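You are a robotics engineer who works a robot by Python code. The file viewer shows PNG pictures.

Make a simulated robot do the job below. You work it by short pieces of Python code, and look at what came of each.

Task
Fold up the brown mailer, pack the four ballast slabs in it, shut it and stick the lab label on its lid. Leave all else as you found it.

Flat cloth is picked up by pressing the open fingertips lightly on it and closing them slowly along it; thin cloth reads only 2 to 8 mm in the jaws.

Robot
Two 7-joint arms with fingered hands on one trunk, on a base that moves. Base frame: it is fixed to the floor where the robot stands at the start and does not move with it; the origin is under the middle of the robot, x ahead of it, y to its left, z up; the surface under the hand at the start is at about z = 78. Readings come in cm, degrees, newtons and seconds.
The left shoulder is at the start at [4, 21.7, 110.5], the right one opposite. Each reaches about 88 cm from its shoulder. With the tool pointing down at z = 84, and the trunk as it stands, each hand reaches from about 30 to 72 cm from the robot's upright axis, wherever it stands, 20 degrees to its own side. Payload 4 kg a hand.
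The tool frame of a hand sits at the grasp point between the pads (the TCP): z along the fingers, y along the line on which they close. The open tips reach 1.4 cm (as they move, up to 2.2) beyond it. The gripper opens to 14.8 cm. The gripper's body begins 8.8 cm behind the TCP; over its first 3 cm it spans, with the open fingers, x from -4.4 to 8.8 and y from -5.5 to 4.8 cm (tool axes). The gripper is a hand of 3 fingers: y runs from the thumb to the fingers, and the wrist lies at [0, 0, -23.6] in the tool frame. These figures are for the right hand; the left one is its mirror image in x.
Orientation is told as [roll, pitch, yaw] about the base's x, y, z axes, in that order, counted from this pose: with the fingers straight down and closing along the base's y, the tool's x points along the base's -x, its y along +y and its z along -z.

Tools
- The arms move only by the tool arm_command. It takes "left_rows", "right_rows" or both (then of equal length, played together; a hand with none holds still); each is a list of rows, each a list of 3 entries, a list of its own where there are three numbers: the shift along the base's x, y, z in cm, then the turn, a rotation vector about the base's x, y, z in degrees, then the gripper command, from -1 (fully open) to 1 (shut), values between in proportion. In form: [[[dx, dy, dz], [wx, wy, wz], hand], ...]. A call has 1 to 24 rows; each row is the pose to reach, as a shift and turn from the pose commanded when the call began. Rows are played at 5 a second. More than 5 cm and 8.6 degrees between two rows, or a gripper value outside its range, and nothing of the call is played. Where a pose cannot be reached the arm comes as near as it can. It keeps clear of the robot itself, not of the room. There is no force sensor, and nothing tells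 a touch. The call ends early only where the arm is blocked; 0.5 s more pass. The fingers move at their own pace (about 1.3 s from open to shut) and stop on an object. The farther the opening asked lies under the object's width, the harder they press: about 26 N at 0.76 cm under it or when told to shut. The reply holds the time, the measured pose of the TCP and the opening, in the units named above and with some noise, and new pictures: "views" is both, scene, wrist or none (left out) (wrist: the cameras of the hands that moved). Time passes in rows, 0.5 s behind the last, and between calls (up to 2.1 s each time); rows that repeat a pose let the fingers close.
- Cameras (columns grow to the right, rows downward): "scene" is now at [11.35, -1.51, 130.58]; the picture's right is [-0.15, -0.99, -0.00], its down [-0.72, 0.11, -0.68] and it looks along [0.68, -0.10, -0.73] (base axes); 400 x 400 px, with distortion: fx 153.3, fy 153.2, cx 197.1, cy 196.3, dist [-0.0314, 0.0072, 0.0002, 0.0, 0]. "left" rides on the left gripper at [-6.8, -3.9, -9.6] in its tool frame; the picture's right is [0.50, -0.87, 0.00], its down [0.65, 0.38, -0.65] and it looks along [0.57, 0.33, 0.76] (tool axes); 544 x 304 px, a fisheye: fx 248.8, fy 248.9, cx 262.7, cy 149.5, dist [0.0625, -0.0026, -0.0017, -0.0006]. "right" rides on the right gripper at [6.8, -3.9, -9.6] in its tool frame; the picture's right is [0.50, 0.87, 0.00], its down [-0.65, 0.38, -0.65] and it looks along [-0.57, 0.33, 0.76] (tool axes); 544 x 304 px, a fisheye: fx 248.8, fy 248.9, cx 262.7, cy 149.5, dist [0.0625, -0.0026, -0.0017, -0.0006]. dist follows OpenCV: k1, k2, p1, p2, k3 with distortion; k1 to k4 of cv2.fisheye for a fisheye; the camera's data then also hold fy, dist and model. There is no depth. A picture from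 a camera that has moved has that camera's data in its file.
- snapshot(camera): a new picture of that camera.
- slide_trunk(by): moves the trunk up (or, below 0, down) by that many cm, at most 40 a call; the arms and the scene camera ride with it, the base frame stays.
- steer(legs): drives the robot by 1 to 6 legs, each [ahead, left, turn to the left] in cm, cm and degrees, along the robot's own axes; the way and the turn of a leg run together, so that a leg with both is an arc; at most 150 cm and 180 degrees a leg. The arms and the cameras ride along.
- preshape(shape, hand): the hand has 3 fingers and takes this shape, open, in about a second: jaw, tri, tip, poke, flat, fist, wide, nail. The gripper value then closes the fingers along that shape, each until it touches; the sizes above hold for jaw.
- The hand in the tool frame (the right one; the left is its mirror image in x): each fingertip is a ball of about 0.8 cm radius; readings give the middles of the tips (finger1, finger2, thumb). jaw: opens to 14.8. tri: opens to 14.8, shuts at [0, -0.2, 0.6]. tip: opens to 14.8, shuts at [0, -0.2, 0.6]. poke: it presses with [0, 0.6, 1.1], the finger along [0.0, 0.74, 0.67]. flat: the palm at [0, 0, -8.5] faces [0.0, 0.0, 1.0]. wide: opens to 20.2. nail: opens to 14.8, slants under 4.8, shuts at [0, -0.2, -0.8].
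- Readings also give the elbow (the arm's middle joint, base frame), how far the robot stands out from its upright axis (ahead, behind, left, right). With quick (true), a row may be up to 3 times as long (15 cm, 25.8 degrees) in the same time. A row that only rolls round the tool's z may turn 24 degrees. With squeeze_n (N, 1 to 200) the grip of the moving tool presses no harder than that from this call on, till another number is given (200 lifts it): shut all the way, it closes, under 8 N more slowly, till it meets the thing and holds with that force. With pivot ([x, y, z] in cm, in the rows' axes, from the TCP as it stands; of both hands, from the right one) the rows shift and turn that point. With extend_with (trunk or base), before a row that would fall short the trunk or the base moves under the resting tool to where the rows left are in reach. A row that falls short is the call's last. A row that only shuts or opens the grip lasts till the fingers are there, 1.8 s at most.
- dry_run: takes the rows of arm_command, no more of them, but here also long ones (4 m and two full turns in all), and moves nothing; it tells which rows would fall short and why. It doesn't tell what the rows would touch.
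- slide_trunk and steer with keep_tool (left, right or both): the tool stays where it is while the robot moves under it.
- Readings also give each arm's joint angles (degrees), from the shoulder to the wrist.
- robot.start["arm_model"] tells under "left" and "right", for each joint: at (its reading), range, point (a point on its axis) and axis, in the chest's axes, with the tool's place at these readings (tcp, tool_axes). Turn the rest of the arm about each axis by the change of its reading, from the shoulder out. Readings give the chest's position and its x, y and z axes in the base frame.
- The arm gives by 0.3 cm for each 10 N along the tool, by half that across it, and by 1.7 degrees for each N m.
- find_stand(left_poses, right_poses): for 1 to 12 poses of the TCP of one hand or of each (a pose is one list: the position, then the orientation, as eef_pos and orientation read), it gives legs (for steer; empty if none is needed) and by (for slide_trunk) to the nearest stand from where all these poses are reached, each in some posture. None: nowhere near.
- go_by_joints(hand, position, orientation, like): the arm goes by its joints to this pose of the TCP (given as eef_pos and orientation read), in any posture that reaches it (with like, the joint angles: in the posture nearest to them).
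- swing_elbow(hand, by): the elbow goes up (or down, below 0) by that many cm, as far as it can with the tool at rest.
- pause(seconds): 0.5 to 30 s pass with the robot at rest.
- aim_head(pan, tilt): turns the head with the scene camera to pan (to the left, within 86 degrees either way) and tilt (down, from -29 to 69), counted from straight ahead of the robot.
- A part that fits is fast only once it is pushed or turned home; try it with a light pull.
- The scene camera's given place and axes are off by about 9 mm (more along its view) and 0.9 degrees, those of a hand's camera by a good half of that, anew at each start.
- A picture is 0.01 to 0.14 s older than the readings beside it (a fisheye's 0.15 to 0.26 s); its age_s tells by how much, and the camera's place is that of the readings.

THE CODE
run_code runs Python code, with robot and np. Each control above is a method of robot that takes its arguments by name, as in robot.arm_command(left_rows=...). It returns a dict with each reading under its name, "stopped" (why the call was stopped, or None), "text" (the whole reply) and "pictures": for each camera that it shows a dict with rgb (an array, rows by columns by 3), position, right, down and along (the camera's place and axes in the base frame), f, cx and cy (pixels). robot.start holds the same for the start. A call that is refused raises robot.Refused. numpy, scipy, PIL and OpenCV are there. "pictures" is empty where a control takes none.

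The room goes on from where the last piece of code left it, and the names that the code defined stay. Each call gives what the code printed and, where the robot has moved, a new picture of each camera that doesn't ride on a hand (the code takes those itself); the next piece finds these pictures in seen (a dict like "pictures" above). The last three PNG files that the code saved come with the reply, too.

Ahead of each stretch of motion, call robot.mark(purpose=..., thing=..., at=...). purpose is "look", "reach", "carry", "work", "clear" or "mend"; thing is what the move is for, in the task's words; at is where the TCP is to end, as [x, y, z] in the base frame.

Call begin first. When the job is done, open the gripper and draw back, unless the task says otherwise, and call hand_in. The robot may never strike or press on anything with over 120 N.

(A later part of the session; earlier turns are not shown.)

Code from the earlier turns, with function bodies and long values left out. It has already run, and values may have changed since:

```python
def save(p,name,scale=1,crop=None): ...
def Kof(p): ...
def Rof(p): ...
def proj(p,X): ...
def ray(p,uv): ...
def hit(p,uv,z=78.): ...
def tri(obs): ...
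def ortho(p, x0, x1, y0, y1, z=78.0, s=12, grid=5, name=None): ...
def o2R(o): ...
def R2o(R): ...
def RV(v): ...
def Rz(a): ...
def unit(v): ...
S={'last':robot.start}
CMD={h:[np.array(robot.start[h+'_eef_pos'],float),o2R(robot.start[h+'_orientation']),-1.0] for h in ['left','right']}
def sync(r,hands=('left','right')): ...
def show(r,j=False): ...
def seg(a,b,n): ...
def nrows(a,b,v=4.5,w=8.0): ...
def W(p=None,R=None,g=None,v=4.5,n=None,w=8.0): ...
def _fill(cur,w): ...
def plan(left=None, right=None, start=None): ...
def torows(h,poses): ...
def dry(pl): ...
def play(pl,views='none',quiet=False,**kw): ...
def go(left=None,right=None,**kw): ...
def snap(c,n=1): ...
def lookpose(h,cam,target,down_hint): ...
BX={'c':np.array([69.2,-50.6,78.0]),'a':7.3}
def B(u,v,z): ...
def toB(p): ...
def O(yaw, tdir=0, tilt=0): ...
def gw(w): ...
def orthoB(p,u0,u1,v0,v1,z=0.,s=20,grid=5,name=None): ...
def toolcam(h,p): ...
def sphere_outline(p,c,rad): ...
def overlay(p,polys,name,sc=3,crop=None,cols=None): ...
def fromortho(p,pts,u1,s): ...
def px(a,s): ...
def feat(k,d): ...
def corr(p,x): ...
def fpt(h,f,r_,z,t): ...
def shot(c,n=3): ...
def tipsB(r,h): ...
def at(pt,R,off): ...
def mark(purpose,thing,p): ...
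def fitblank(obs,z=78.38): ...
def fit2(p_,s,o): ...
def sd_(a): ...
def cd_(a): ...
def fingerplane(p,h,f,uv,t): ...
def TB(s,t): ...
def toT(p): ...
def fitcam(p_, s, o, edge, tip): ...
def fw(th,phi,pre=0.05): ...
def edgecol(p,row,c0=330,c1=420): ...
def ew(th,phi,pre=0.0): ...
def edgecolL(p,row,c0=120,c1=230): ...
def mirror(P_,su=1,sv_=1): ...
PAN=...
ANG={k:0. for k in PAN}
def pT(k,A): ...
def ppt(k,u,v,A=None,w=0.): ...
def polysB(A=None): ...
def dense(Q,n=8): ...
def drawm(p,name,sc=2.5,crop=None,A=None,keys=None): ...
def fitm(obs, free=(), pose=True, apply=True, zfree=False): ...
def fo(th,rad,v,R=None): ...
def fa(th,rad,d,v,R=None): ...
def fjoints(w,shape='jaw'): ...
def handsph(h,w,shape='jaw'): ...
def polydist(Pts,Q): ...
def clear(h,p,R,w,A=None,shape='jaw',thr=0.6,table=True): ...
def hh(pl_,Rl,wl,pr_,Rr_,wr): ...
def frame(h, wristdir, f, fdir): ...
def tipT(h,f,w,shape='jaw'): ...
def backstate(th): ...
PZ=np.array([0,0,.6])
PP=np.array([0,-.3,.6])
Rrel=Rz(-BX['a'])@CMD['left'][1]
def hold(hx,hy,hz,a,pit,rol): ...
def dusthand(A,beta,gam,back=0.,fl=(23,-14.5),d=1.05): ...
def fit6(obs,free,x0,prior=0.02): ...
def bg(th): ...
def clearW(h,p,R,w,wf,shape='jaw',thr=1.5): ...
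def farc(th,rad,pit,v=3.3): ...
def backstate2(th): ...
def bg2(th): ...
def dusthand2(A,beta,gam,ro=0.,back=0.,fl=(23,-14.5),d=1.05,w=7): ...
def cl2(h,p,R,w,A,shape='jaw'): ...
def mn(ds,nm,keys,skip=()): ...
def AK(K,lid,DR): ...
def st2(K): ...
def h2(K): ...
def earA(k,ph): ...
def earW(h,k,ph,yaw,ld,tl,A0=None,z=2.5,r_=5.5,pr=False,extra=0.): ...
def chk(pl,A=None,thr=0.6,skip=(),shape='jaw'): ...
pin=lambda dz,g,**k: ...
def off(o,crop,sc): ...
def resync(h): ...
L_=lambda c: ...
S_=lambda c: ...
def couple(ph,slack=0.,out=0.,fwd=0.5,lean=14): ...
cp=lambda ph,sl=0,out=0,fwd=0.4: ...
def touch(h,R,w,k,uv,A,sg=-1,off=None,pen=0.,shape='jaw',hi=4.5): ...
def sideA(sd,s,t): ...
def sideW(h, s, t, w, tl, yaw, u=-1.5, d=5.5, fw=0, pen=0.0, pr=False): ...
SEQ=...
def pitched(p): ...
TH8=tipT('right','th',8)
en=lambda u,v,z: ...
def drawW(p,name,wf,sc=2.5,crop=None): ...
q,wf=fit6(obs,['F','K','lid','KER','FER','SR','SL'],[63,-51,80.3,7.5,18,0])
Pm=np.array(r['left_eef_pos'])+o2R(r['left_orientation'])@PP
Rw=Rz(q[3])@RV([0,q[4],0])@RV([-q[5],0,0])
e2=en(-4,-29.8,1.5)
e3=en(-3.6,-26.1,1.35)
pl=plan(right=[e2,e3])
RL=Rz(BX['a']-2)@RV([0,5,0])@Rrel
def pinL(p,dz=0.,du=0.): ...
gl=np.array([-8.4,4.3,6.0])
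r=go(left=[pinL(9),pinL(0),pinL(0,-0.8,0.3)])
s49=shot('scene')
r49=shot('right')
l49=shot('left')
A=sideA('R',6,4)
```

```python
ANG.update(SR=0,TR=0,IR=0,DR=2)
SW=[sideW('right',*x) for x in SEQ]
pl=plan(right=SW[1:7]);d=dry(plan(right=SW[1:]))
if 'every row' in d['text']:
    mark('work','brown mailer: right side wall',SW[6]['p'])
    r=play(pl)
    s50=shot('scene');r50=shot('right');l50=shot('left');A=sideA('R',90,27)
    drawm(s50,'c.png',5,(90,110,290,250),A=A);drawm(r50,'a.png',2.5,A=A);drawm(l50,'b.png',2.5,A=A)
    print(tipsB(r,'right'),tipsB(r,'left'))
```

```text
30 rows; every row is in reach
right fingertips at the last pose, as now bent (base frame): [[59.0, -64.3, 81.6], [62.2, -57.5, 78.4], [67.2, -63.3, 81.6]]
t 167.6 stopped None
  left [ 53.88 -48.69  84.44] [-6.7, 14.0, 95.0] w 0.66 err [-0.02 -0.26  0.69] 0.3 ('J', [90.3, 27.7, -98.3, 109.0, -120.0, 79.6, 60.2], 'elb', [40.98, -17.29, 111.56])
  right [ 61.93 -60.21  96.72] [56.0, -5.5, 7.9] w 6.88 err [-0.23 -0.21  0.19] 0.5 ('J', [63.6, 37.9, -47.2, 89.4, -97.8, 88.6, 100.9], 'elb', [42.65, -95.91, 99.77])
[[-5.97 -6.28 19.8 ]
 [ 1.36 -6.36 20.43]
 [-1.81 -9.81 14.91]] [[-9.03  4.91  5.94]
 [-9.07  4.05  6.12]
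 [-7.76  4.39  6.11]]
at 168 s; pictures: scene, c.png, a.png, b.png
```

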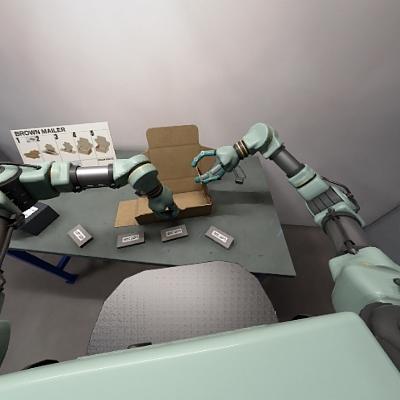

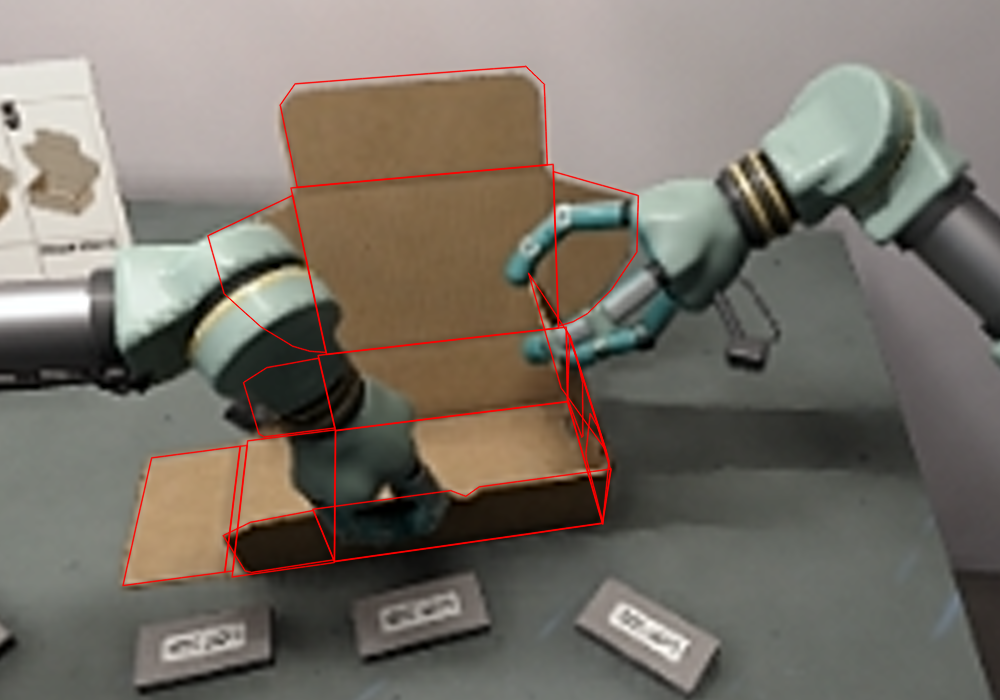

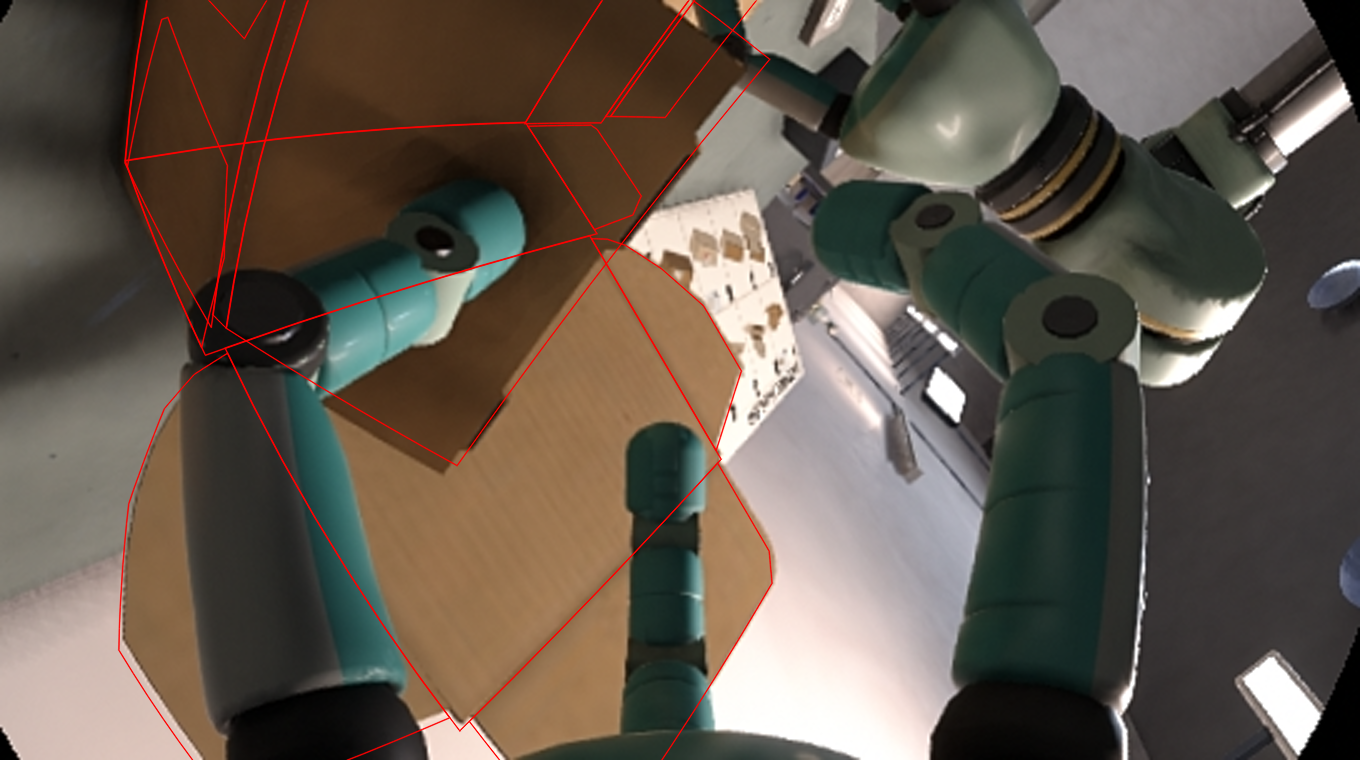

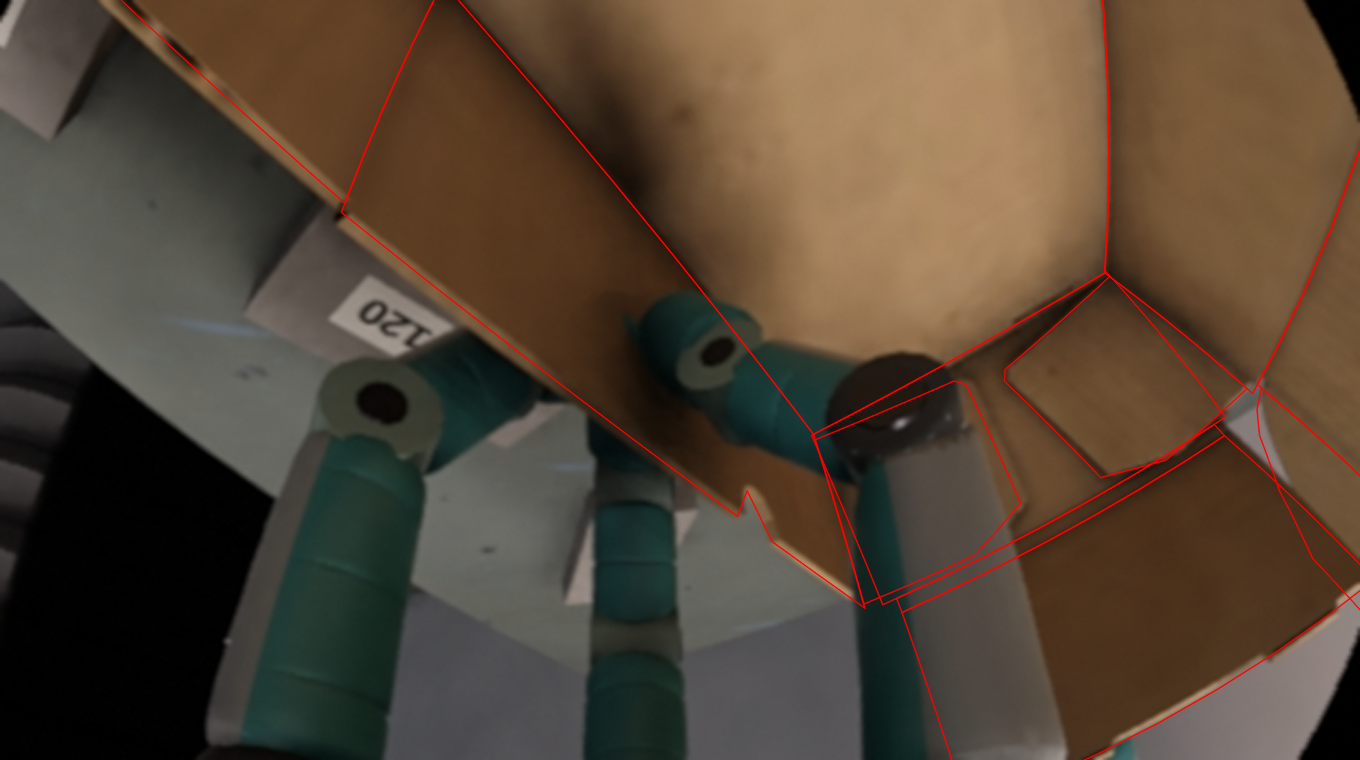

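```python
mark('work','brown mailer: right inner side panel',SW[-1]['p'])
r=go(right=SW[7:11])
s51=shot('scene');r51=shot('right');l51=shot('left');A=sideA('R',90,114)
drawm(s51,'c.png',5,(90,110,290,250),A=A);drawm(r51,'a.png',2.5,A=A);drawm(l51,'b.png',2.5,A=A)
print(tipsB(r,'right'),tipsB(r,'left'))
```

```text
t 170.3 stopped None
  left [ 53.87 -48.68  84.44] [-6.7, 14.1, 95.0] w 0.66 err [-0.03 -0.25  0.69] 0.4 ('J', [90.3, 27.6, -98.3, 109.0, -120.0, 79.6, 60.3], 'elb', [40.65, -17.3, 111.37])
  right [ 62.21 -57.26  86.54] [7.8, -6.8, 51.1] w 0.02 err [-0.02  0.2   0.12] 0.6 ('J', [84.5, 22.4, -83.4, 83.1, -122.0, 102.9, 72.2], 'elb', [48.63, -85.7, 108.43])
[[-2.2  -5.1   8.09]
 [-1.38 -4.43  8.04]
 [-1.16 -5.31  8.08]] [[-9.04  4.92  5.94]
 [-9.08  4.06  6.12]
 [-7.77  4.4   6.11]]
at 170 s; pictures: scene, c.png, a.png, b.png
```

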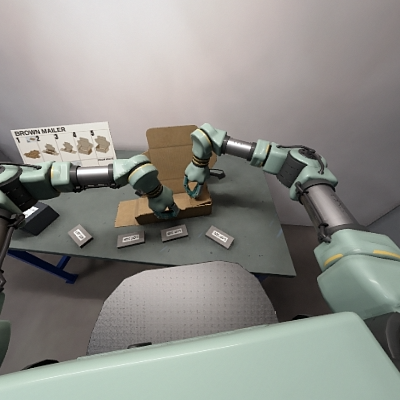

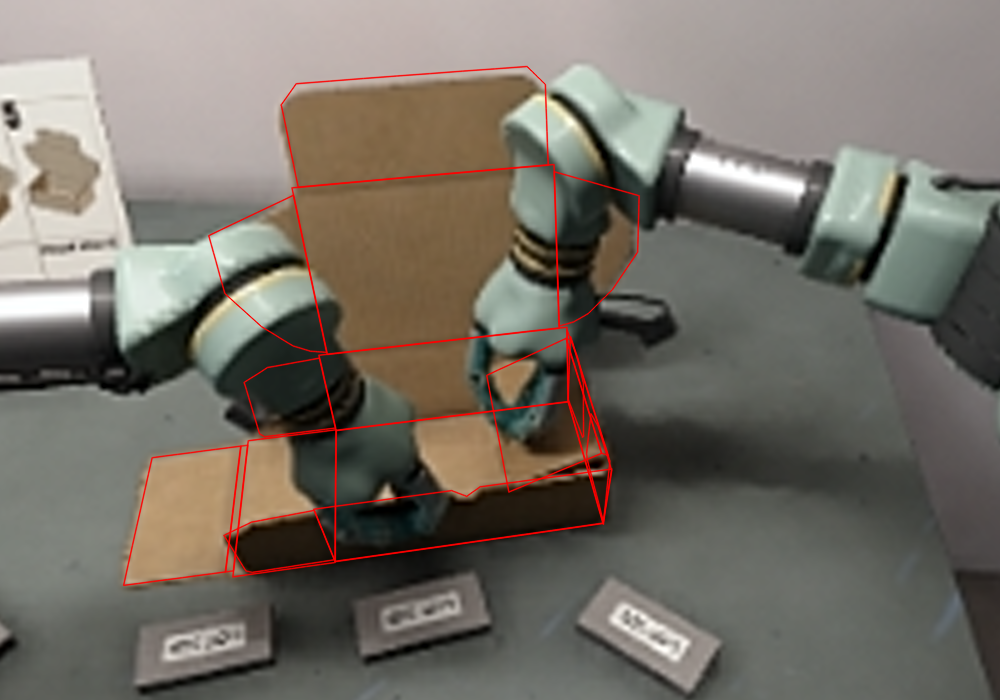

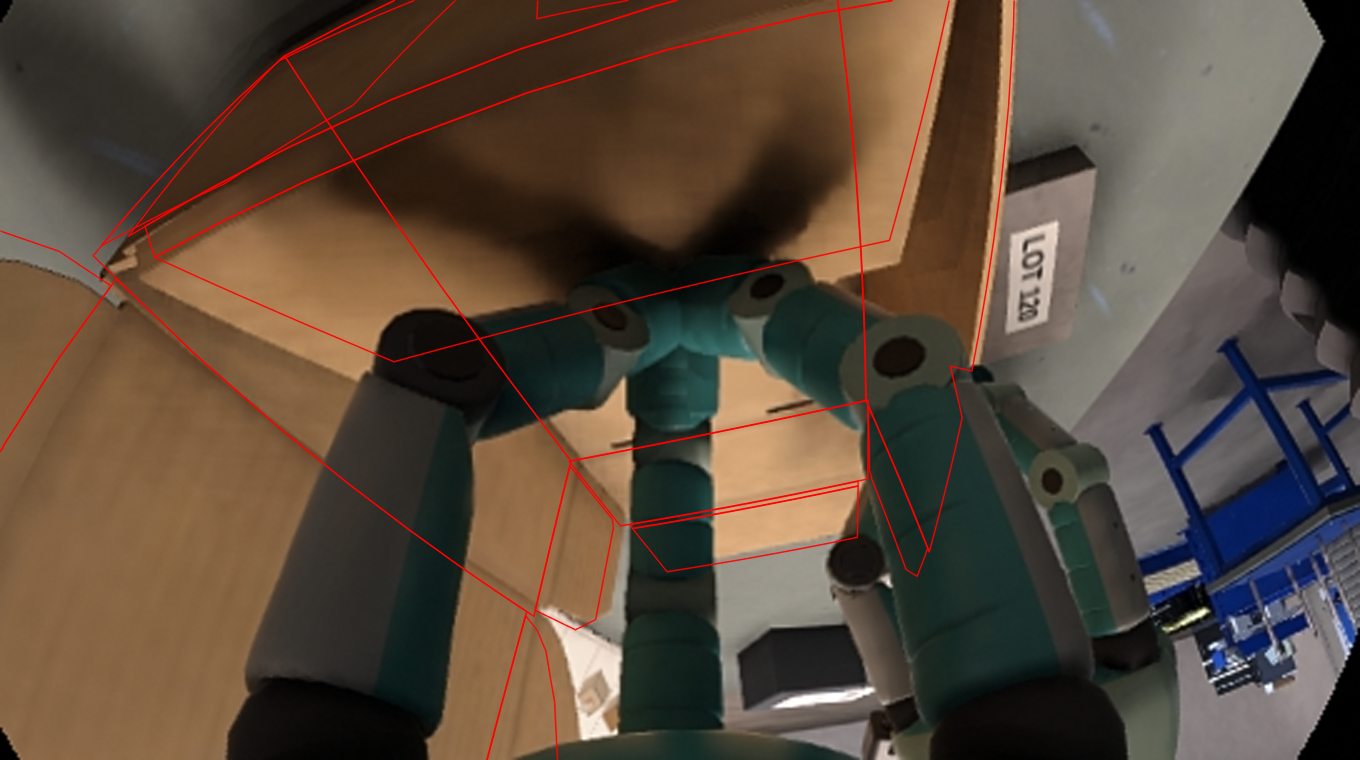

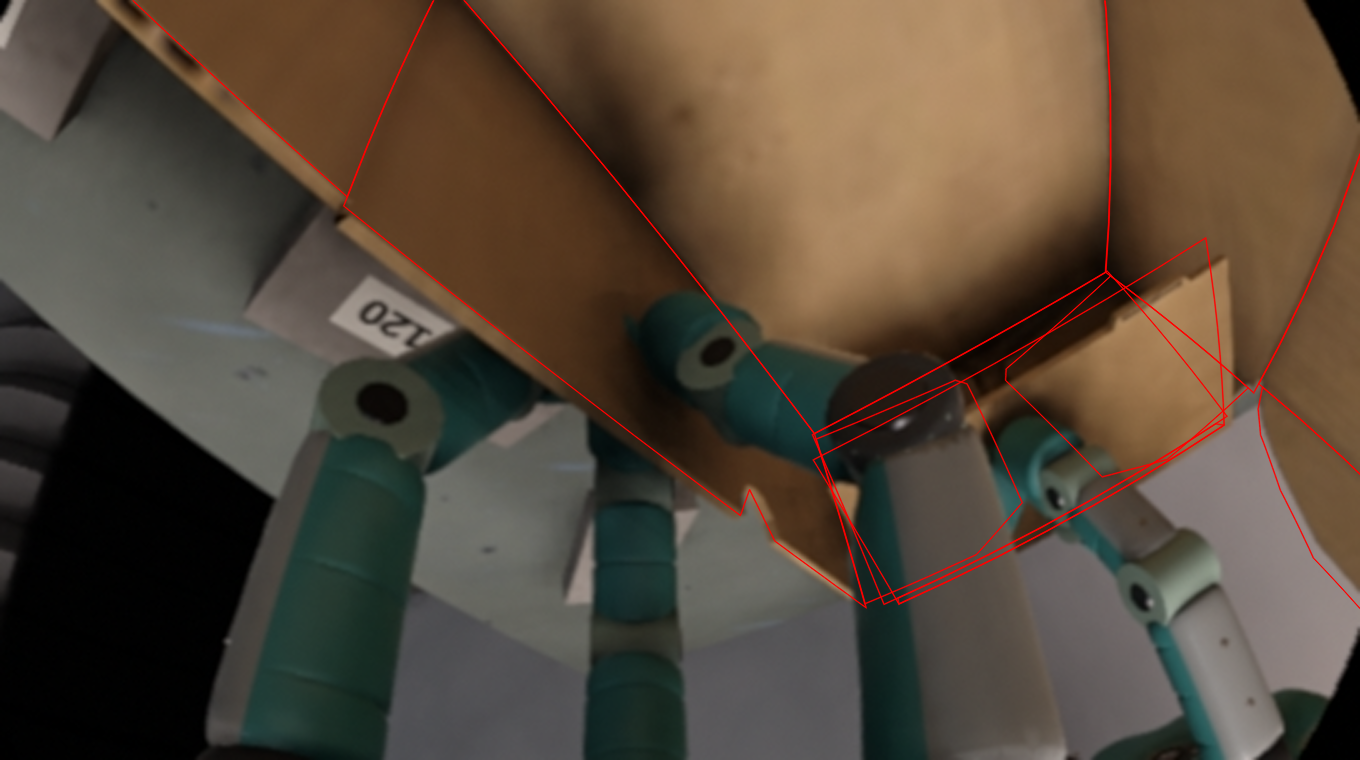

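```python
r=go(right=SW[11:13])
s52=shot('scene');r52=shot('right');l52=shot('left');A=sideA('R',90,158)
drawm(s52,'c.png',5,(90,110,290,250),A=A);drawm(r52,'a.png',2.5,A=A);drawm(l52,'b.png',2.5,A=A)
print(tipsB(r,'right'),tipsB(r,'left'))
```

```text
t 171.9 stopped None
  left [ 53.8  -48.64  84.32] [-7.0, 14.4, 94.9] w 0.65 err [-0.1  -0.21  0.57] 0.7 ('J', [89.9, 27.1, -98.3, 108.2, -120.0, 79.2, 60.0], 'elb', [40.99, -17.47, 110.68])
  right [ 62.25 -57.79  84.89] [-8.5, 12.8, 67.0] w 0.12 err [-0.25  1.66  2.68] 1.1 ('J', [92.9, 8.5, -102.9, 74.5, -127.9, 112.4, 56.6], 'elb', [49.69, -76.81, 112.73])
[[-2.36 -5.7   6.62]
 [-1.64 -5.06  6.04]
 [-1.39 -5.73  6.65]] [[-9.1   4.96  5.81]
 [-9.14  4.1   6.  ]
 [-7.83  4.45  6.  ]]
at 172 s; pictures: scene, c.png, a.png, b.png
```

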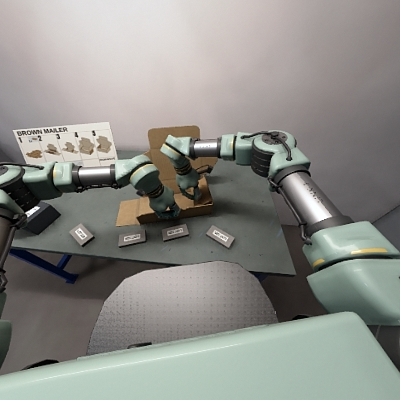

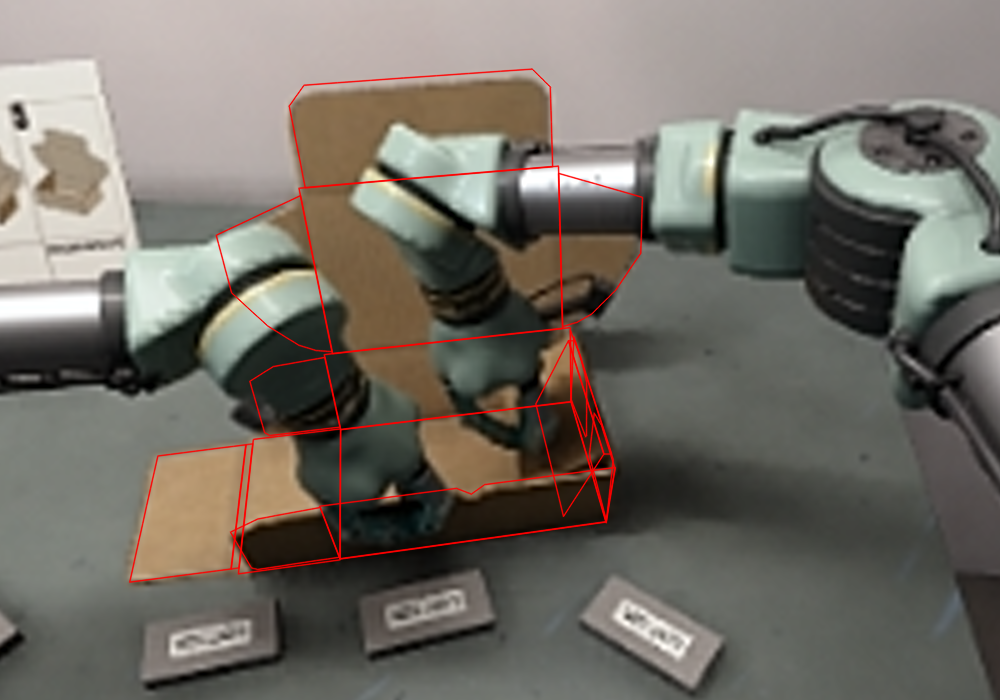

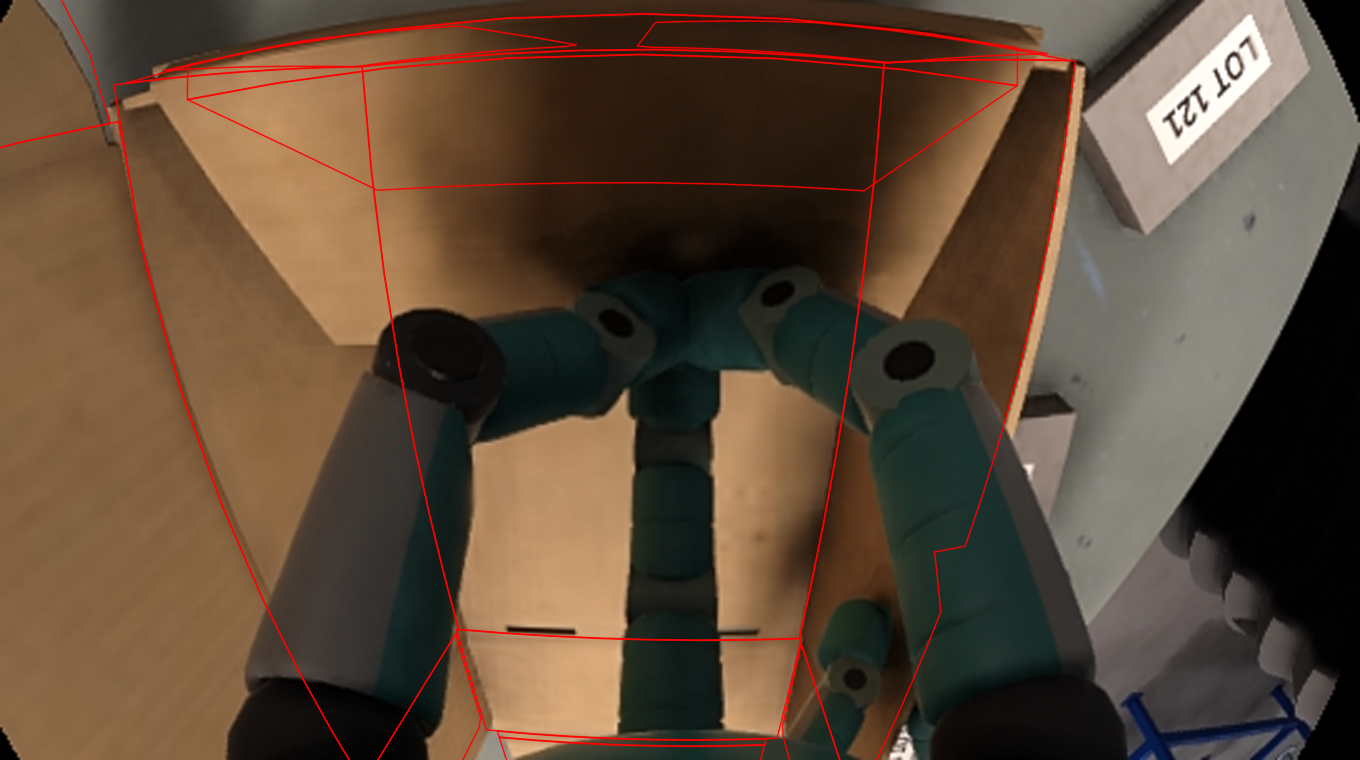

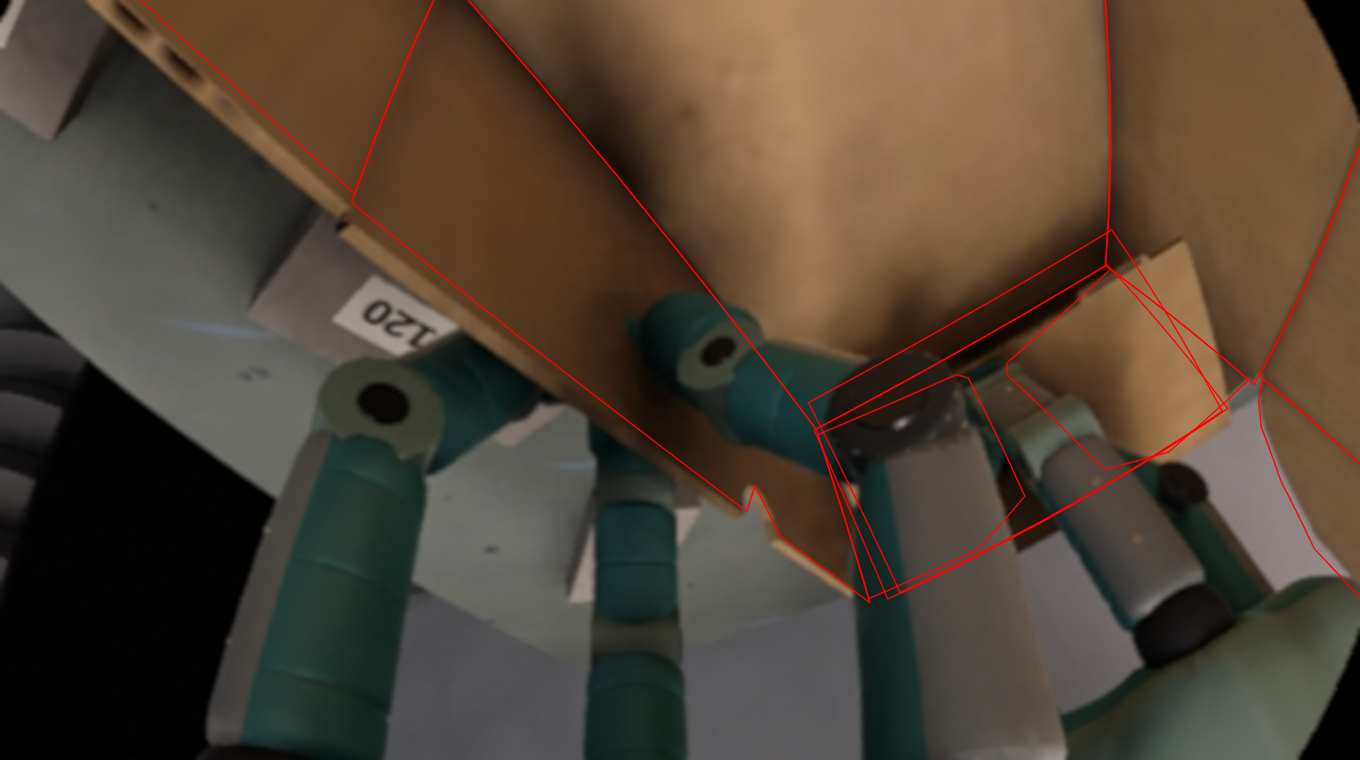

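```python
save(r52,'d.png',6,(20,0,160,90));save(r52,'e.png',6,(350,0,490,90))
Rc=CMD['right'][1]
wb=W(at((-1.6,-5.2,7.3),Rc,PZ),Rc,v=2)
mark('mend','brown mailer: right inner side panel, jammed',wb['p'])
r=go(right=wb)
r53=shot('right');l53=shot('left');s53=shot('scene');A=sideA('R',90,116)
drawm(r53,'a.png',2.5,A=A)
print(tipsB(r,'right'),tipsB(r,'left'))
```

```text
t 173.7 stopped None
  left [ 53.92 -48.61  84.36] [-6.7, 14.1, 94.8] w 0.65 err [ 0.02 -0.18  0.61] 0.3 ('J', [90.3, 27.6, -98.3, 109.0, -120.0, 79.6, 60.3], 'elb', [40.93, -17.22, 111.34])
  right [ 61.98 -57.19  85.83] [-8.1, 13.8, 66.6] w 0.0 err [-0.11  0.01 -0.05] 0.1 ('J', [94.5, 6.8, -103.3, 74.0, -126.8, 114.4, 56.8], 'elb', [49.25, -76.01, 113.52])
[[-2.44 -5.33  7.4 ]
 [-1.71 -4.49  7.11]
 [-1.4  -5.36  7.49]] [[-8.97  4.98  5.86]
 [-9.02  4.12  6.04]
 [-7.71  4.46  6.03]]
at 174 s; pictures: scene, d.png, e.png, a.png
```

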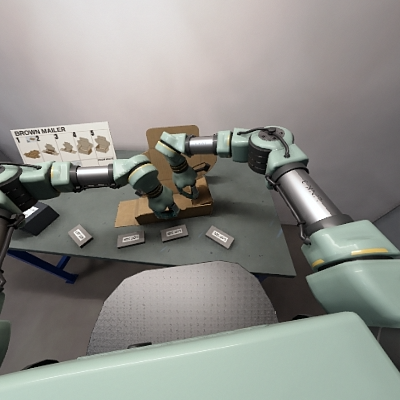

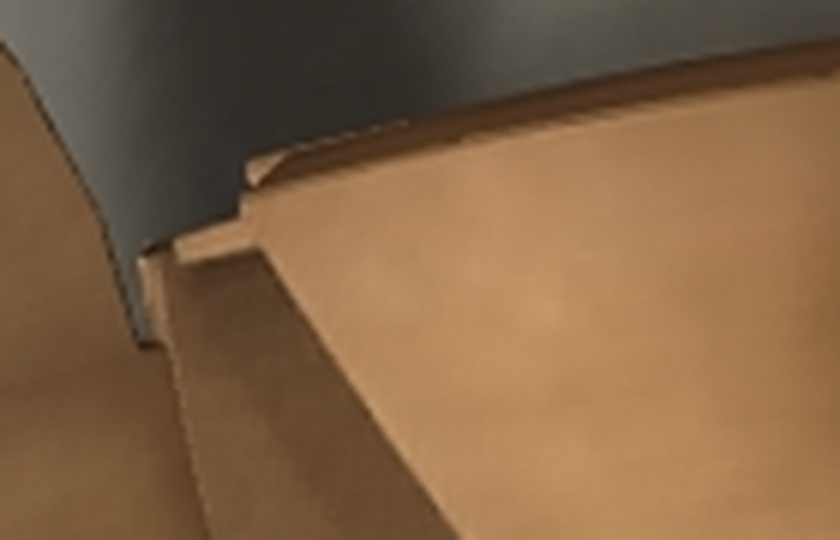

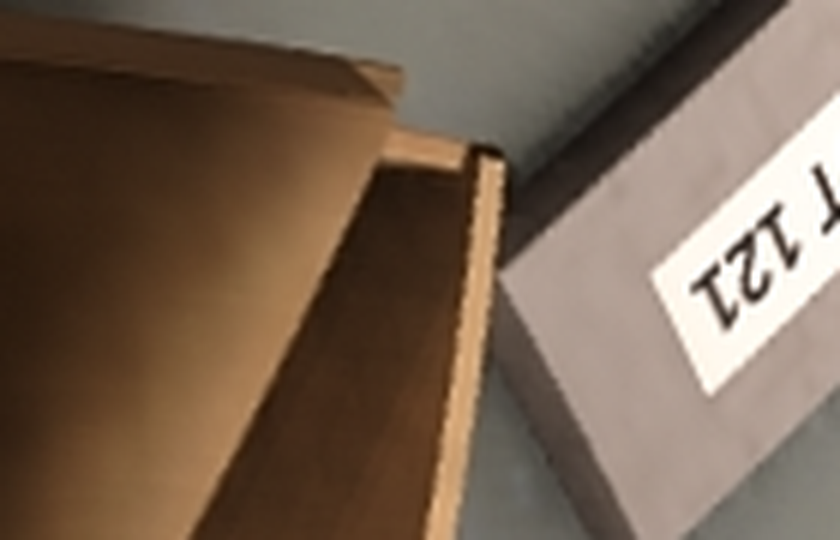

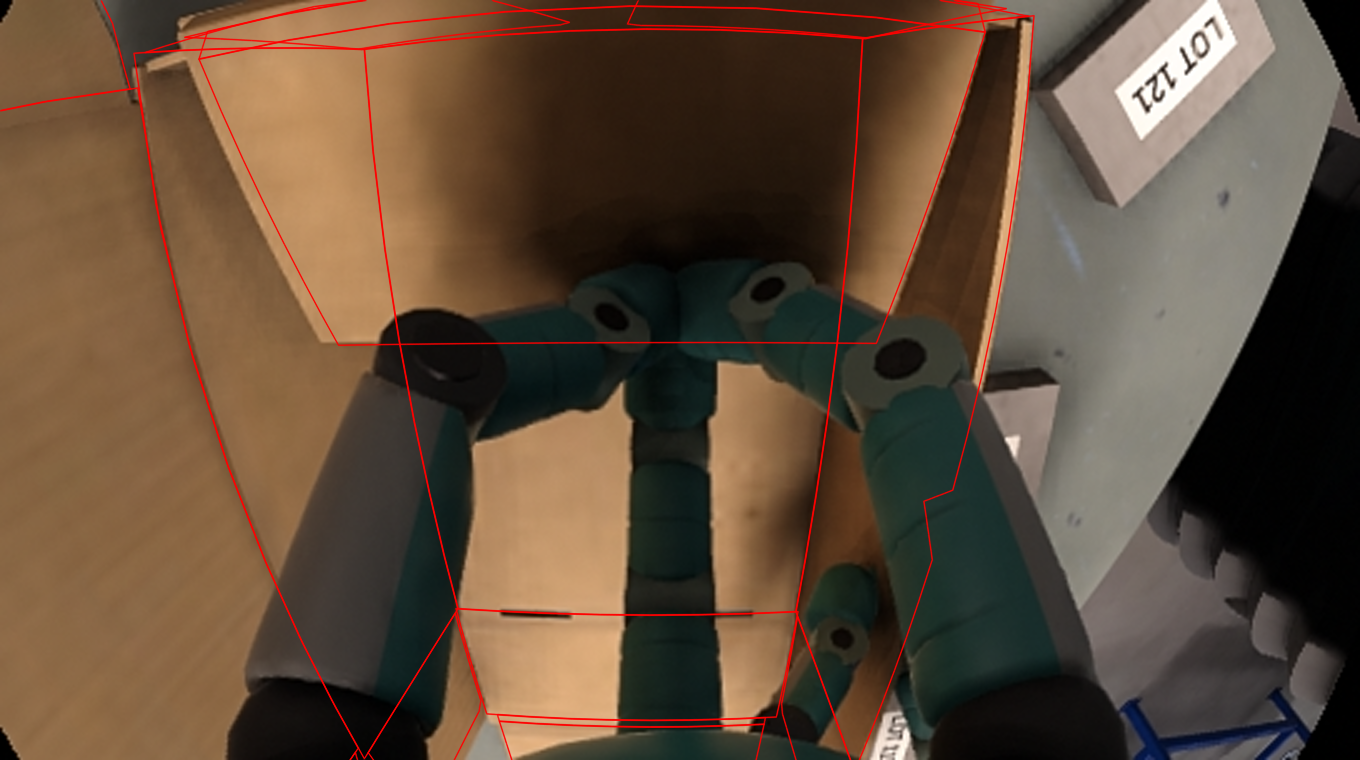

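```python
def sideA(sd,s,t):
    A=dict(ANG);t1=min(t/2,90) if S.get('t1') is None else min(t*S['t1'],90);A.update({'S'+sd:s,'T'+sd:t1,'I'+sd:t-t1})
    if s>80: A.update({'FE'+sd:90,'KE'+sd:90})
    return A
S['t1']=0.28
back=[sideW('right',*x,pr=True) for x in [(89,97,0,0,55,-1.5,5.6,2),(78,84,0,16,45,-1.5,5.5,4),(64,74,0,28,38,-1.5,5.5,6),(48,62,0,36,32,-1.5,5.5,8)]]
for w_ in back: w_['v']=3
Rd=O(30,-110,36)
def dpush(K,lid,DR,ex=0):
    A=AK(K,lid,DR);p,nm,d=touch('right',Rd,0,'DR',(27.0,-15.2),A,pen=-ex);print(K,nm,d,np.round(toB(p+Rd@PZ),1),{k:v for k,v in clear('right',p,Rd,0,A,thr=1.5).items() if k[:2]!='DR'});return W(p,Rd,1,v=2)
d0=dpush(78,-3,0,1.2);d1=dpush(90.5,7,7);d2=dpush(82,0,0,0.5)
a1=W(at((2,-21.5,19),Rd,PZ),Rd,1);a2=W(at((13.8,-21.5,20),Rd,PZ),Rd,1);d0['v']=3.5
Ar=sideA('R',55,66)
pl=plan(right=[a1,a2,d0],start={'right':[back[-1]['p'],back[-1]['R'],1],'left':CMD['left']});chk(pl,Ar,thr=1.0)
d=dry(plan(right=back+[a1,a2,d0,d1]))
```

```text
89 97 [-1.5 -5.7  9.7] f1tip 0.99 (7.9, 'lid:thL2') (4.5, 'F:f1L1') (8.9, 'table:thtip') (3.8, 'TR:thL1')  (7.1, 'thL3', 'f2L2')
78 84 [-1.5 -8.2 11.8] f1tip 0.97 (8.7, 'DR:thL2') (5.4, 'F:f1L1') (10.9, 'table:thtip') (3.8, 'TR:thL1')  (11.0, 'body', 'f2L2')
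64 74 [ -1.5 -11.9  13. ] f2tip 1.08 (8.9, 'DR:thL2') (6.2, 'F:f1L1') (11.9, 'table:thtip') (3.7, 'FER:f1tip')  (15.3, 'body', 'f2L2')
48 62 [ -1.5 -16.8  12.7] f2tip 1.3 (9.9, 'DR:thL1') (8.1, 'F:f1L1') (11.6, 'table:thtip') (4.4, 'TR:thtip')  (19.5, 'f2L2', 'f1tip')
78 f1L2 4.5 [ 17.8 -15.2  17.6] {}
90.5 f1L2 4.01 [  9.6 -15.7  20. ] {}
82 f1L2 4.5 [ 15.3 -15.2  18.7] {}
6  right [ 16.3 -17.6  18.9] {'DR:f1L2': -0.1, 'DR:f1L1': 0.8}
7  right [ 17.7 -15.5  18.1] {'DR:f1L2': -0.2, 'DR:f1L3': 0.3}
23 rows; right hand would fall short: row 16, 17, 18, 19 (row 16: the arm is stretched; short by 1.4 cm and 0.0 degrees; another posture of the arm reaches the last pose; with extend_with the robot looks for a place from which the rows are in reach)
right fingertips at the last pose, as now bent (base frame): [[73.9, -66.2, 98.0], [74.8, -65.7, 98.3], [74.8, -66.6, 97.9]]
at 174 s; pictures: scene
```

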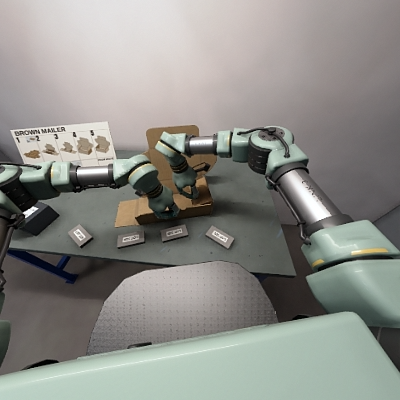

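```python
def cpK(K,lid,out=0,push=False):
    sv=dict(ANG);ANG.update(K=K,lid=lid)
    w_=couple(0,1.1,out,1.1 if push else 0,lean=3)[0];ANG.update(sv);return w_
a1=W(at((0,-21.5,17),O(15,-100,30),PZ),O(15,-100,30),0.6)
a2=cpK(78.5,-2.5,8.5);a2['v']=4.5;a3=cpK(78.5,-2.5,0);a3['v']=3.5
p1=cpK(85,2,0,True);p2=cpK(91,6.5,0,True);p1['v']=p2['v']=2;p3=cpK(85,2,0);p3['v']=2
pl=plan(right=[a1,a2,a3],start={'right':[back[-1]['p'],back[-1]['R'],1],'left':CMD['left']});chk(pl,Ar,thr=0.9)
A=dict(Ar);A.update(K=91,lid=6.5,DR=0);print(clear('right',p2['p'],p2['R'],(1-p2['g'])*7.4,A,thr=1.5))
print(polydist(np.array(dense(polysB(A)['DR'])),polysB(A)['IR']).min())
d=dry(plan(right=back+[a1,a2,a3,p1,p2,p3]))
```

```text
6  right [  8.  -21.3  17.8] {'DR:f2L1': 0.4, 'DR:f2tip': 0.6, 'DR:f2L2': 0.8}
10  right [ 10.  -12.6  17.9] {'tuck:f2L3': 0.2, 'lid:f2L3': 0.8}
{'DR:f2tip': 0.1, 'lid:f2tip': 0.2, 'DR:f2L1': 0.5, 'lid:f2L1': 0.6, 'DR:f2L2': 1.0, 'lid:f2L2': 1.2}
0.1675595035372224
27 rows; every row is in reach
right fingertips at the last pose, as now bent (base frame): [[71.5, -63.0, 95.8], [72.6, -63.2, 95.9], [72.0, -64.0, 95.8]]
at 174 s; pictures: scene
```

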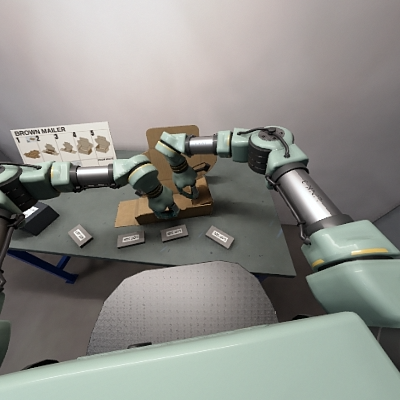

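```python
a1=W(at((1,-23,17),O(15,-100,30),PZ),O(15,-100,30),0.6);a2=cpK(78.5,-2.5,9.5);a2['v']=4.5
pl=plan(right=back+[a1,a2],left=[W(),W(),W(),W(),W(CMD['left'][0]+Rz(BX['a'])@[0.55,0,0])])
mark('mend','brown mailer: back wall, leaning out',a3['p'])
r=play(pl)
s54=shot('scene');r54=shot('right');l54=shot('left');A=dict(Ar);A['F']=89
drawm(s54,'c.png',5,(90,110,290,250),A=A);drawm(r54,'a.png',2.5,A=A);drawm(l54,'b.png',2.5,A=A)
```

```text
t 178.1 stopped None
  left [ 54.37 -48.45  84.48] [-6.4, 14.0, 94.9] w 0.65 err [-0.08 -0.1   0.73] 0.3 ('J', [90.5, 27.5, -98.1, 107.8, -119.0, 79.7, 58.8], 'elb', [40.52, -17.33, 111.1])
  right [ 75.89 -72.6   95.9 ] [6.4, -6.6, -4.0] w 6.36 err [ 0.01 -0.01  0.  ] 0.5 ('J', [95.2, 25.2, -83.1, 52.5, -126.7, 110.6, 90.9], 'elb', [48.26, -87.37, 114.6])
at 178 s; pictures: scene, c.png, a.png, b.png
```

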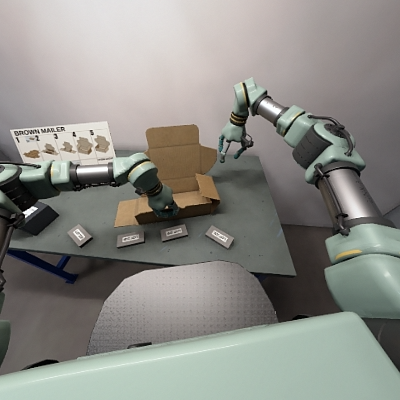

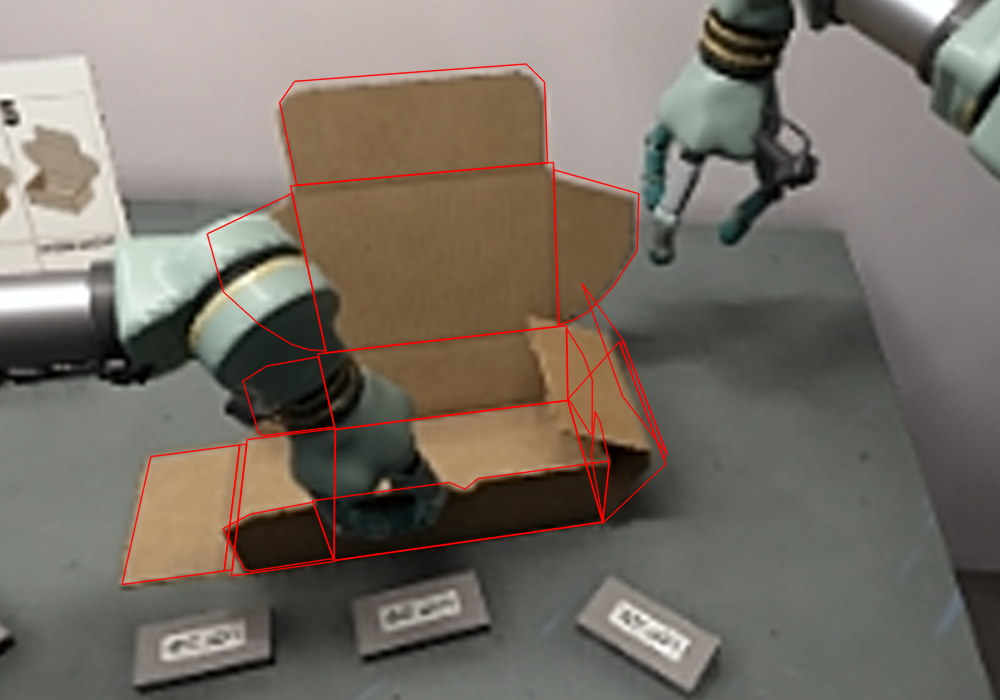

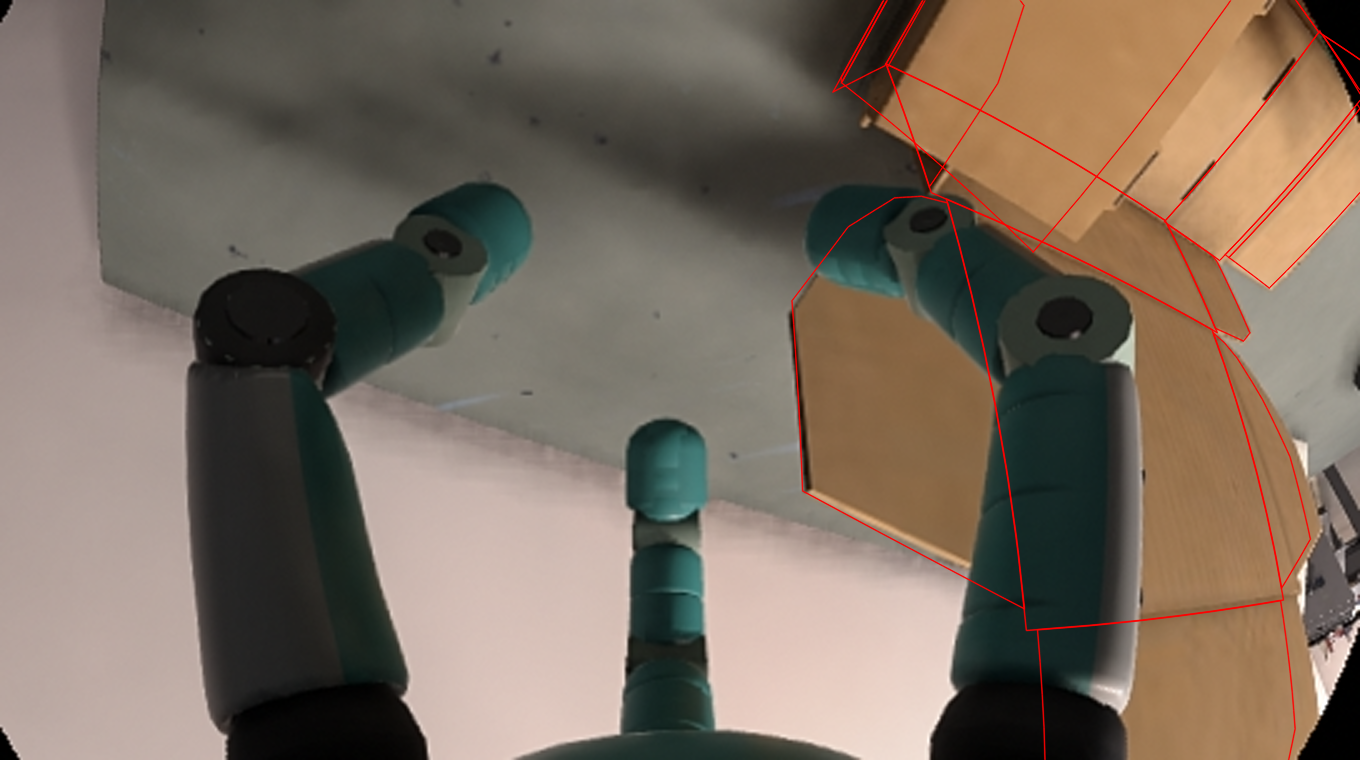

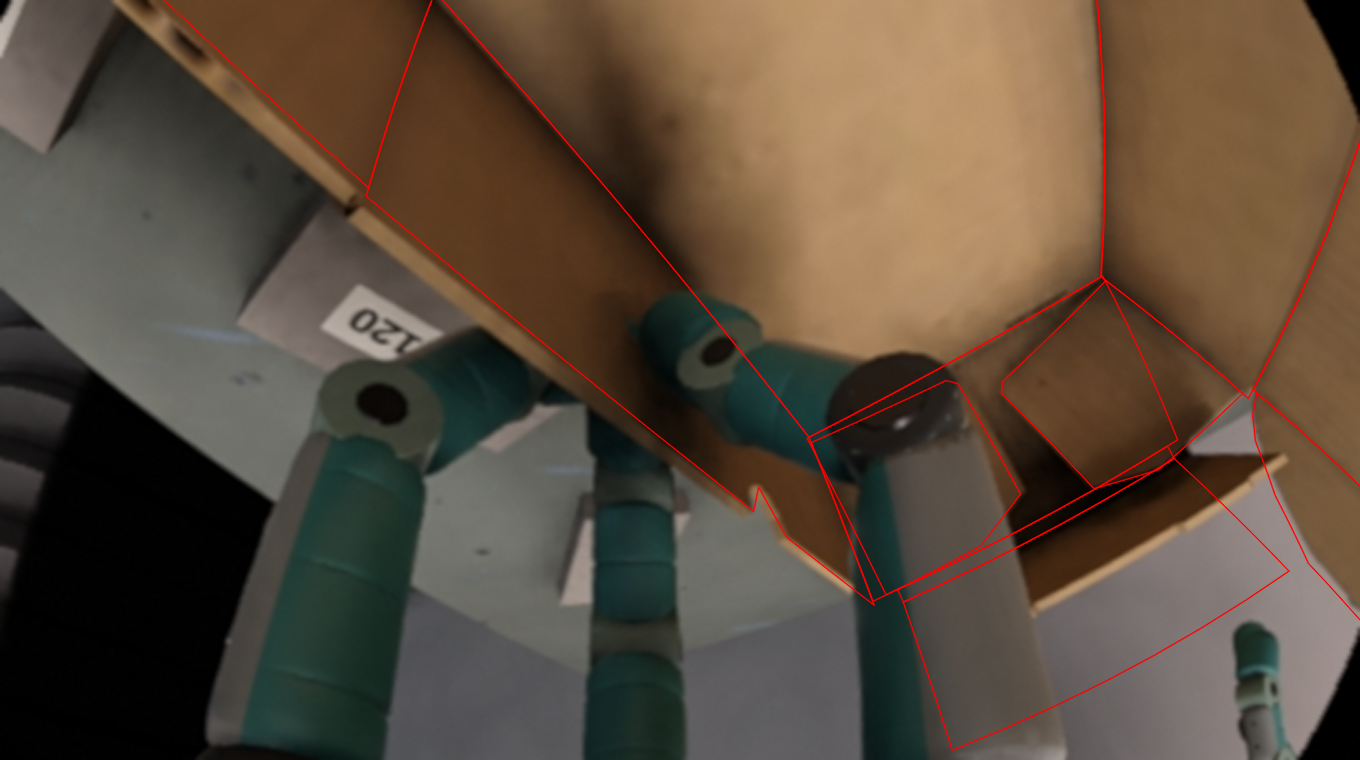

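```python
ANG.update(F=88,SR=65,TR=25,IR=60)
fitm([(r54,2.5,[('IR',7.13,-28.85,(1075,243)),('IR',7.2,-20.6,(875,125)),('DR',28,-18.2,(808,490)),('DR',22.9,-18.2,(793,312)),('base',5.64,11.18,(1183,198)),('IL',7.13,28.85,(1270,289))]),
(l54,2.5,[('IR',7.13,-28.85,(1284,458)),('base',7.7,-11.55,(1102,280)),('F',-15.97,11.55,(352,205)),('lid',16.15,-10.75,(1253,395))]),
(s54,5,[('IR',7.13,-28.85,(527,318)),('IR',-7.2,-20.6,(652,450)),('IL',-7.13,28.85,(121,584))],(90,110))],['F','K','lid','SR','TR','IR'])
a3=cpK(78.5,-2.5,0);a3['v']=3.5
p1=cpK(85,2,0,True);p2=cpK(90.5,6,0,True);p1['v']=p2['v']=2
mark('mend','brown mailer: back wall, leaning out',p2['p'])
r=go(right=[a3,p1,p2])
s55=shot('scene');r55=shot('right');l55=shot('left');A=dict(ANG);A.update(K=90.5,lid=6)
drawm(s55,'c.png',5,(90,110,290,250),A=A);drawm(r55,'a.png',2.5,A=A);drawm(l55,'b.png',2.5,A=A)
```

```text
pose [ 63.16 -51.95] 7.73 {'F': 86.7, 'K': 80.2, 'lid': -4.5, 'SR': 64.5, 'TR': 3.4, 'IR': 88.4} dz [ 0.18  0.05 -0.07] res [ 0.7 -1.8  0.3 -5.9 -0.4  3.   1.2 -3.3  0.1  0.1 -0.5  0.6  1.9 -0.3  0.8 -2.   0.2  0.3  0.2 -0.9  1.1 -0.5  0.2 -0.5  0.3 -0.3]
t 180.0 stopped None
  left [ 54.35 -48.45  84.47] [-6.4, 14.1, 94.9] w 0.65 err [-0.1  -0.1   0.72] 0.4 ('J', [90.4, 27.5, -98.1, 107.8, -119.0, 79.7, 58.8], 'elb', [40.52, -17.33, 111.1])
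  right [ 68.59 -64.18  96.12] [17.9, -13.0, -1.7] w 6.41 err [-0.01 -0.01 -0.13] 0.5 ('J', [87.0, 33.5, -71.6, 87.4, -127.2, 102.0, 116.3], 'elb', [46.23, -92.51, 110.47])
at 180 s; pictures: scene, c.png, a.png, b.png
```

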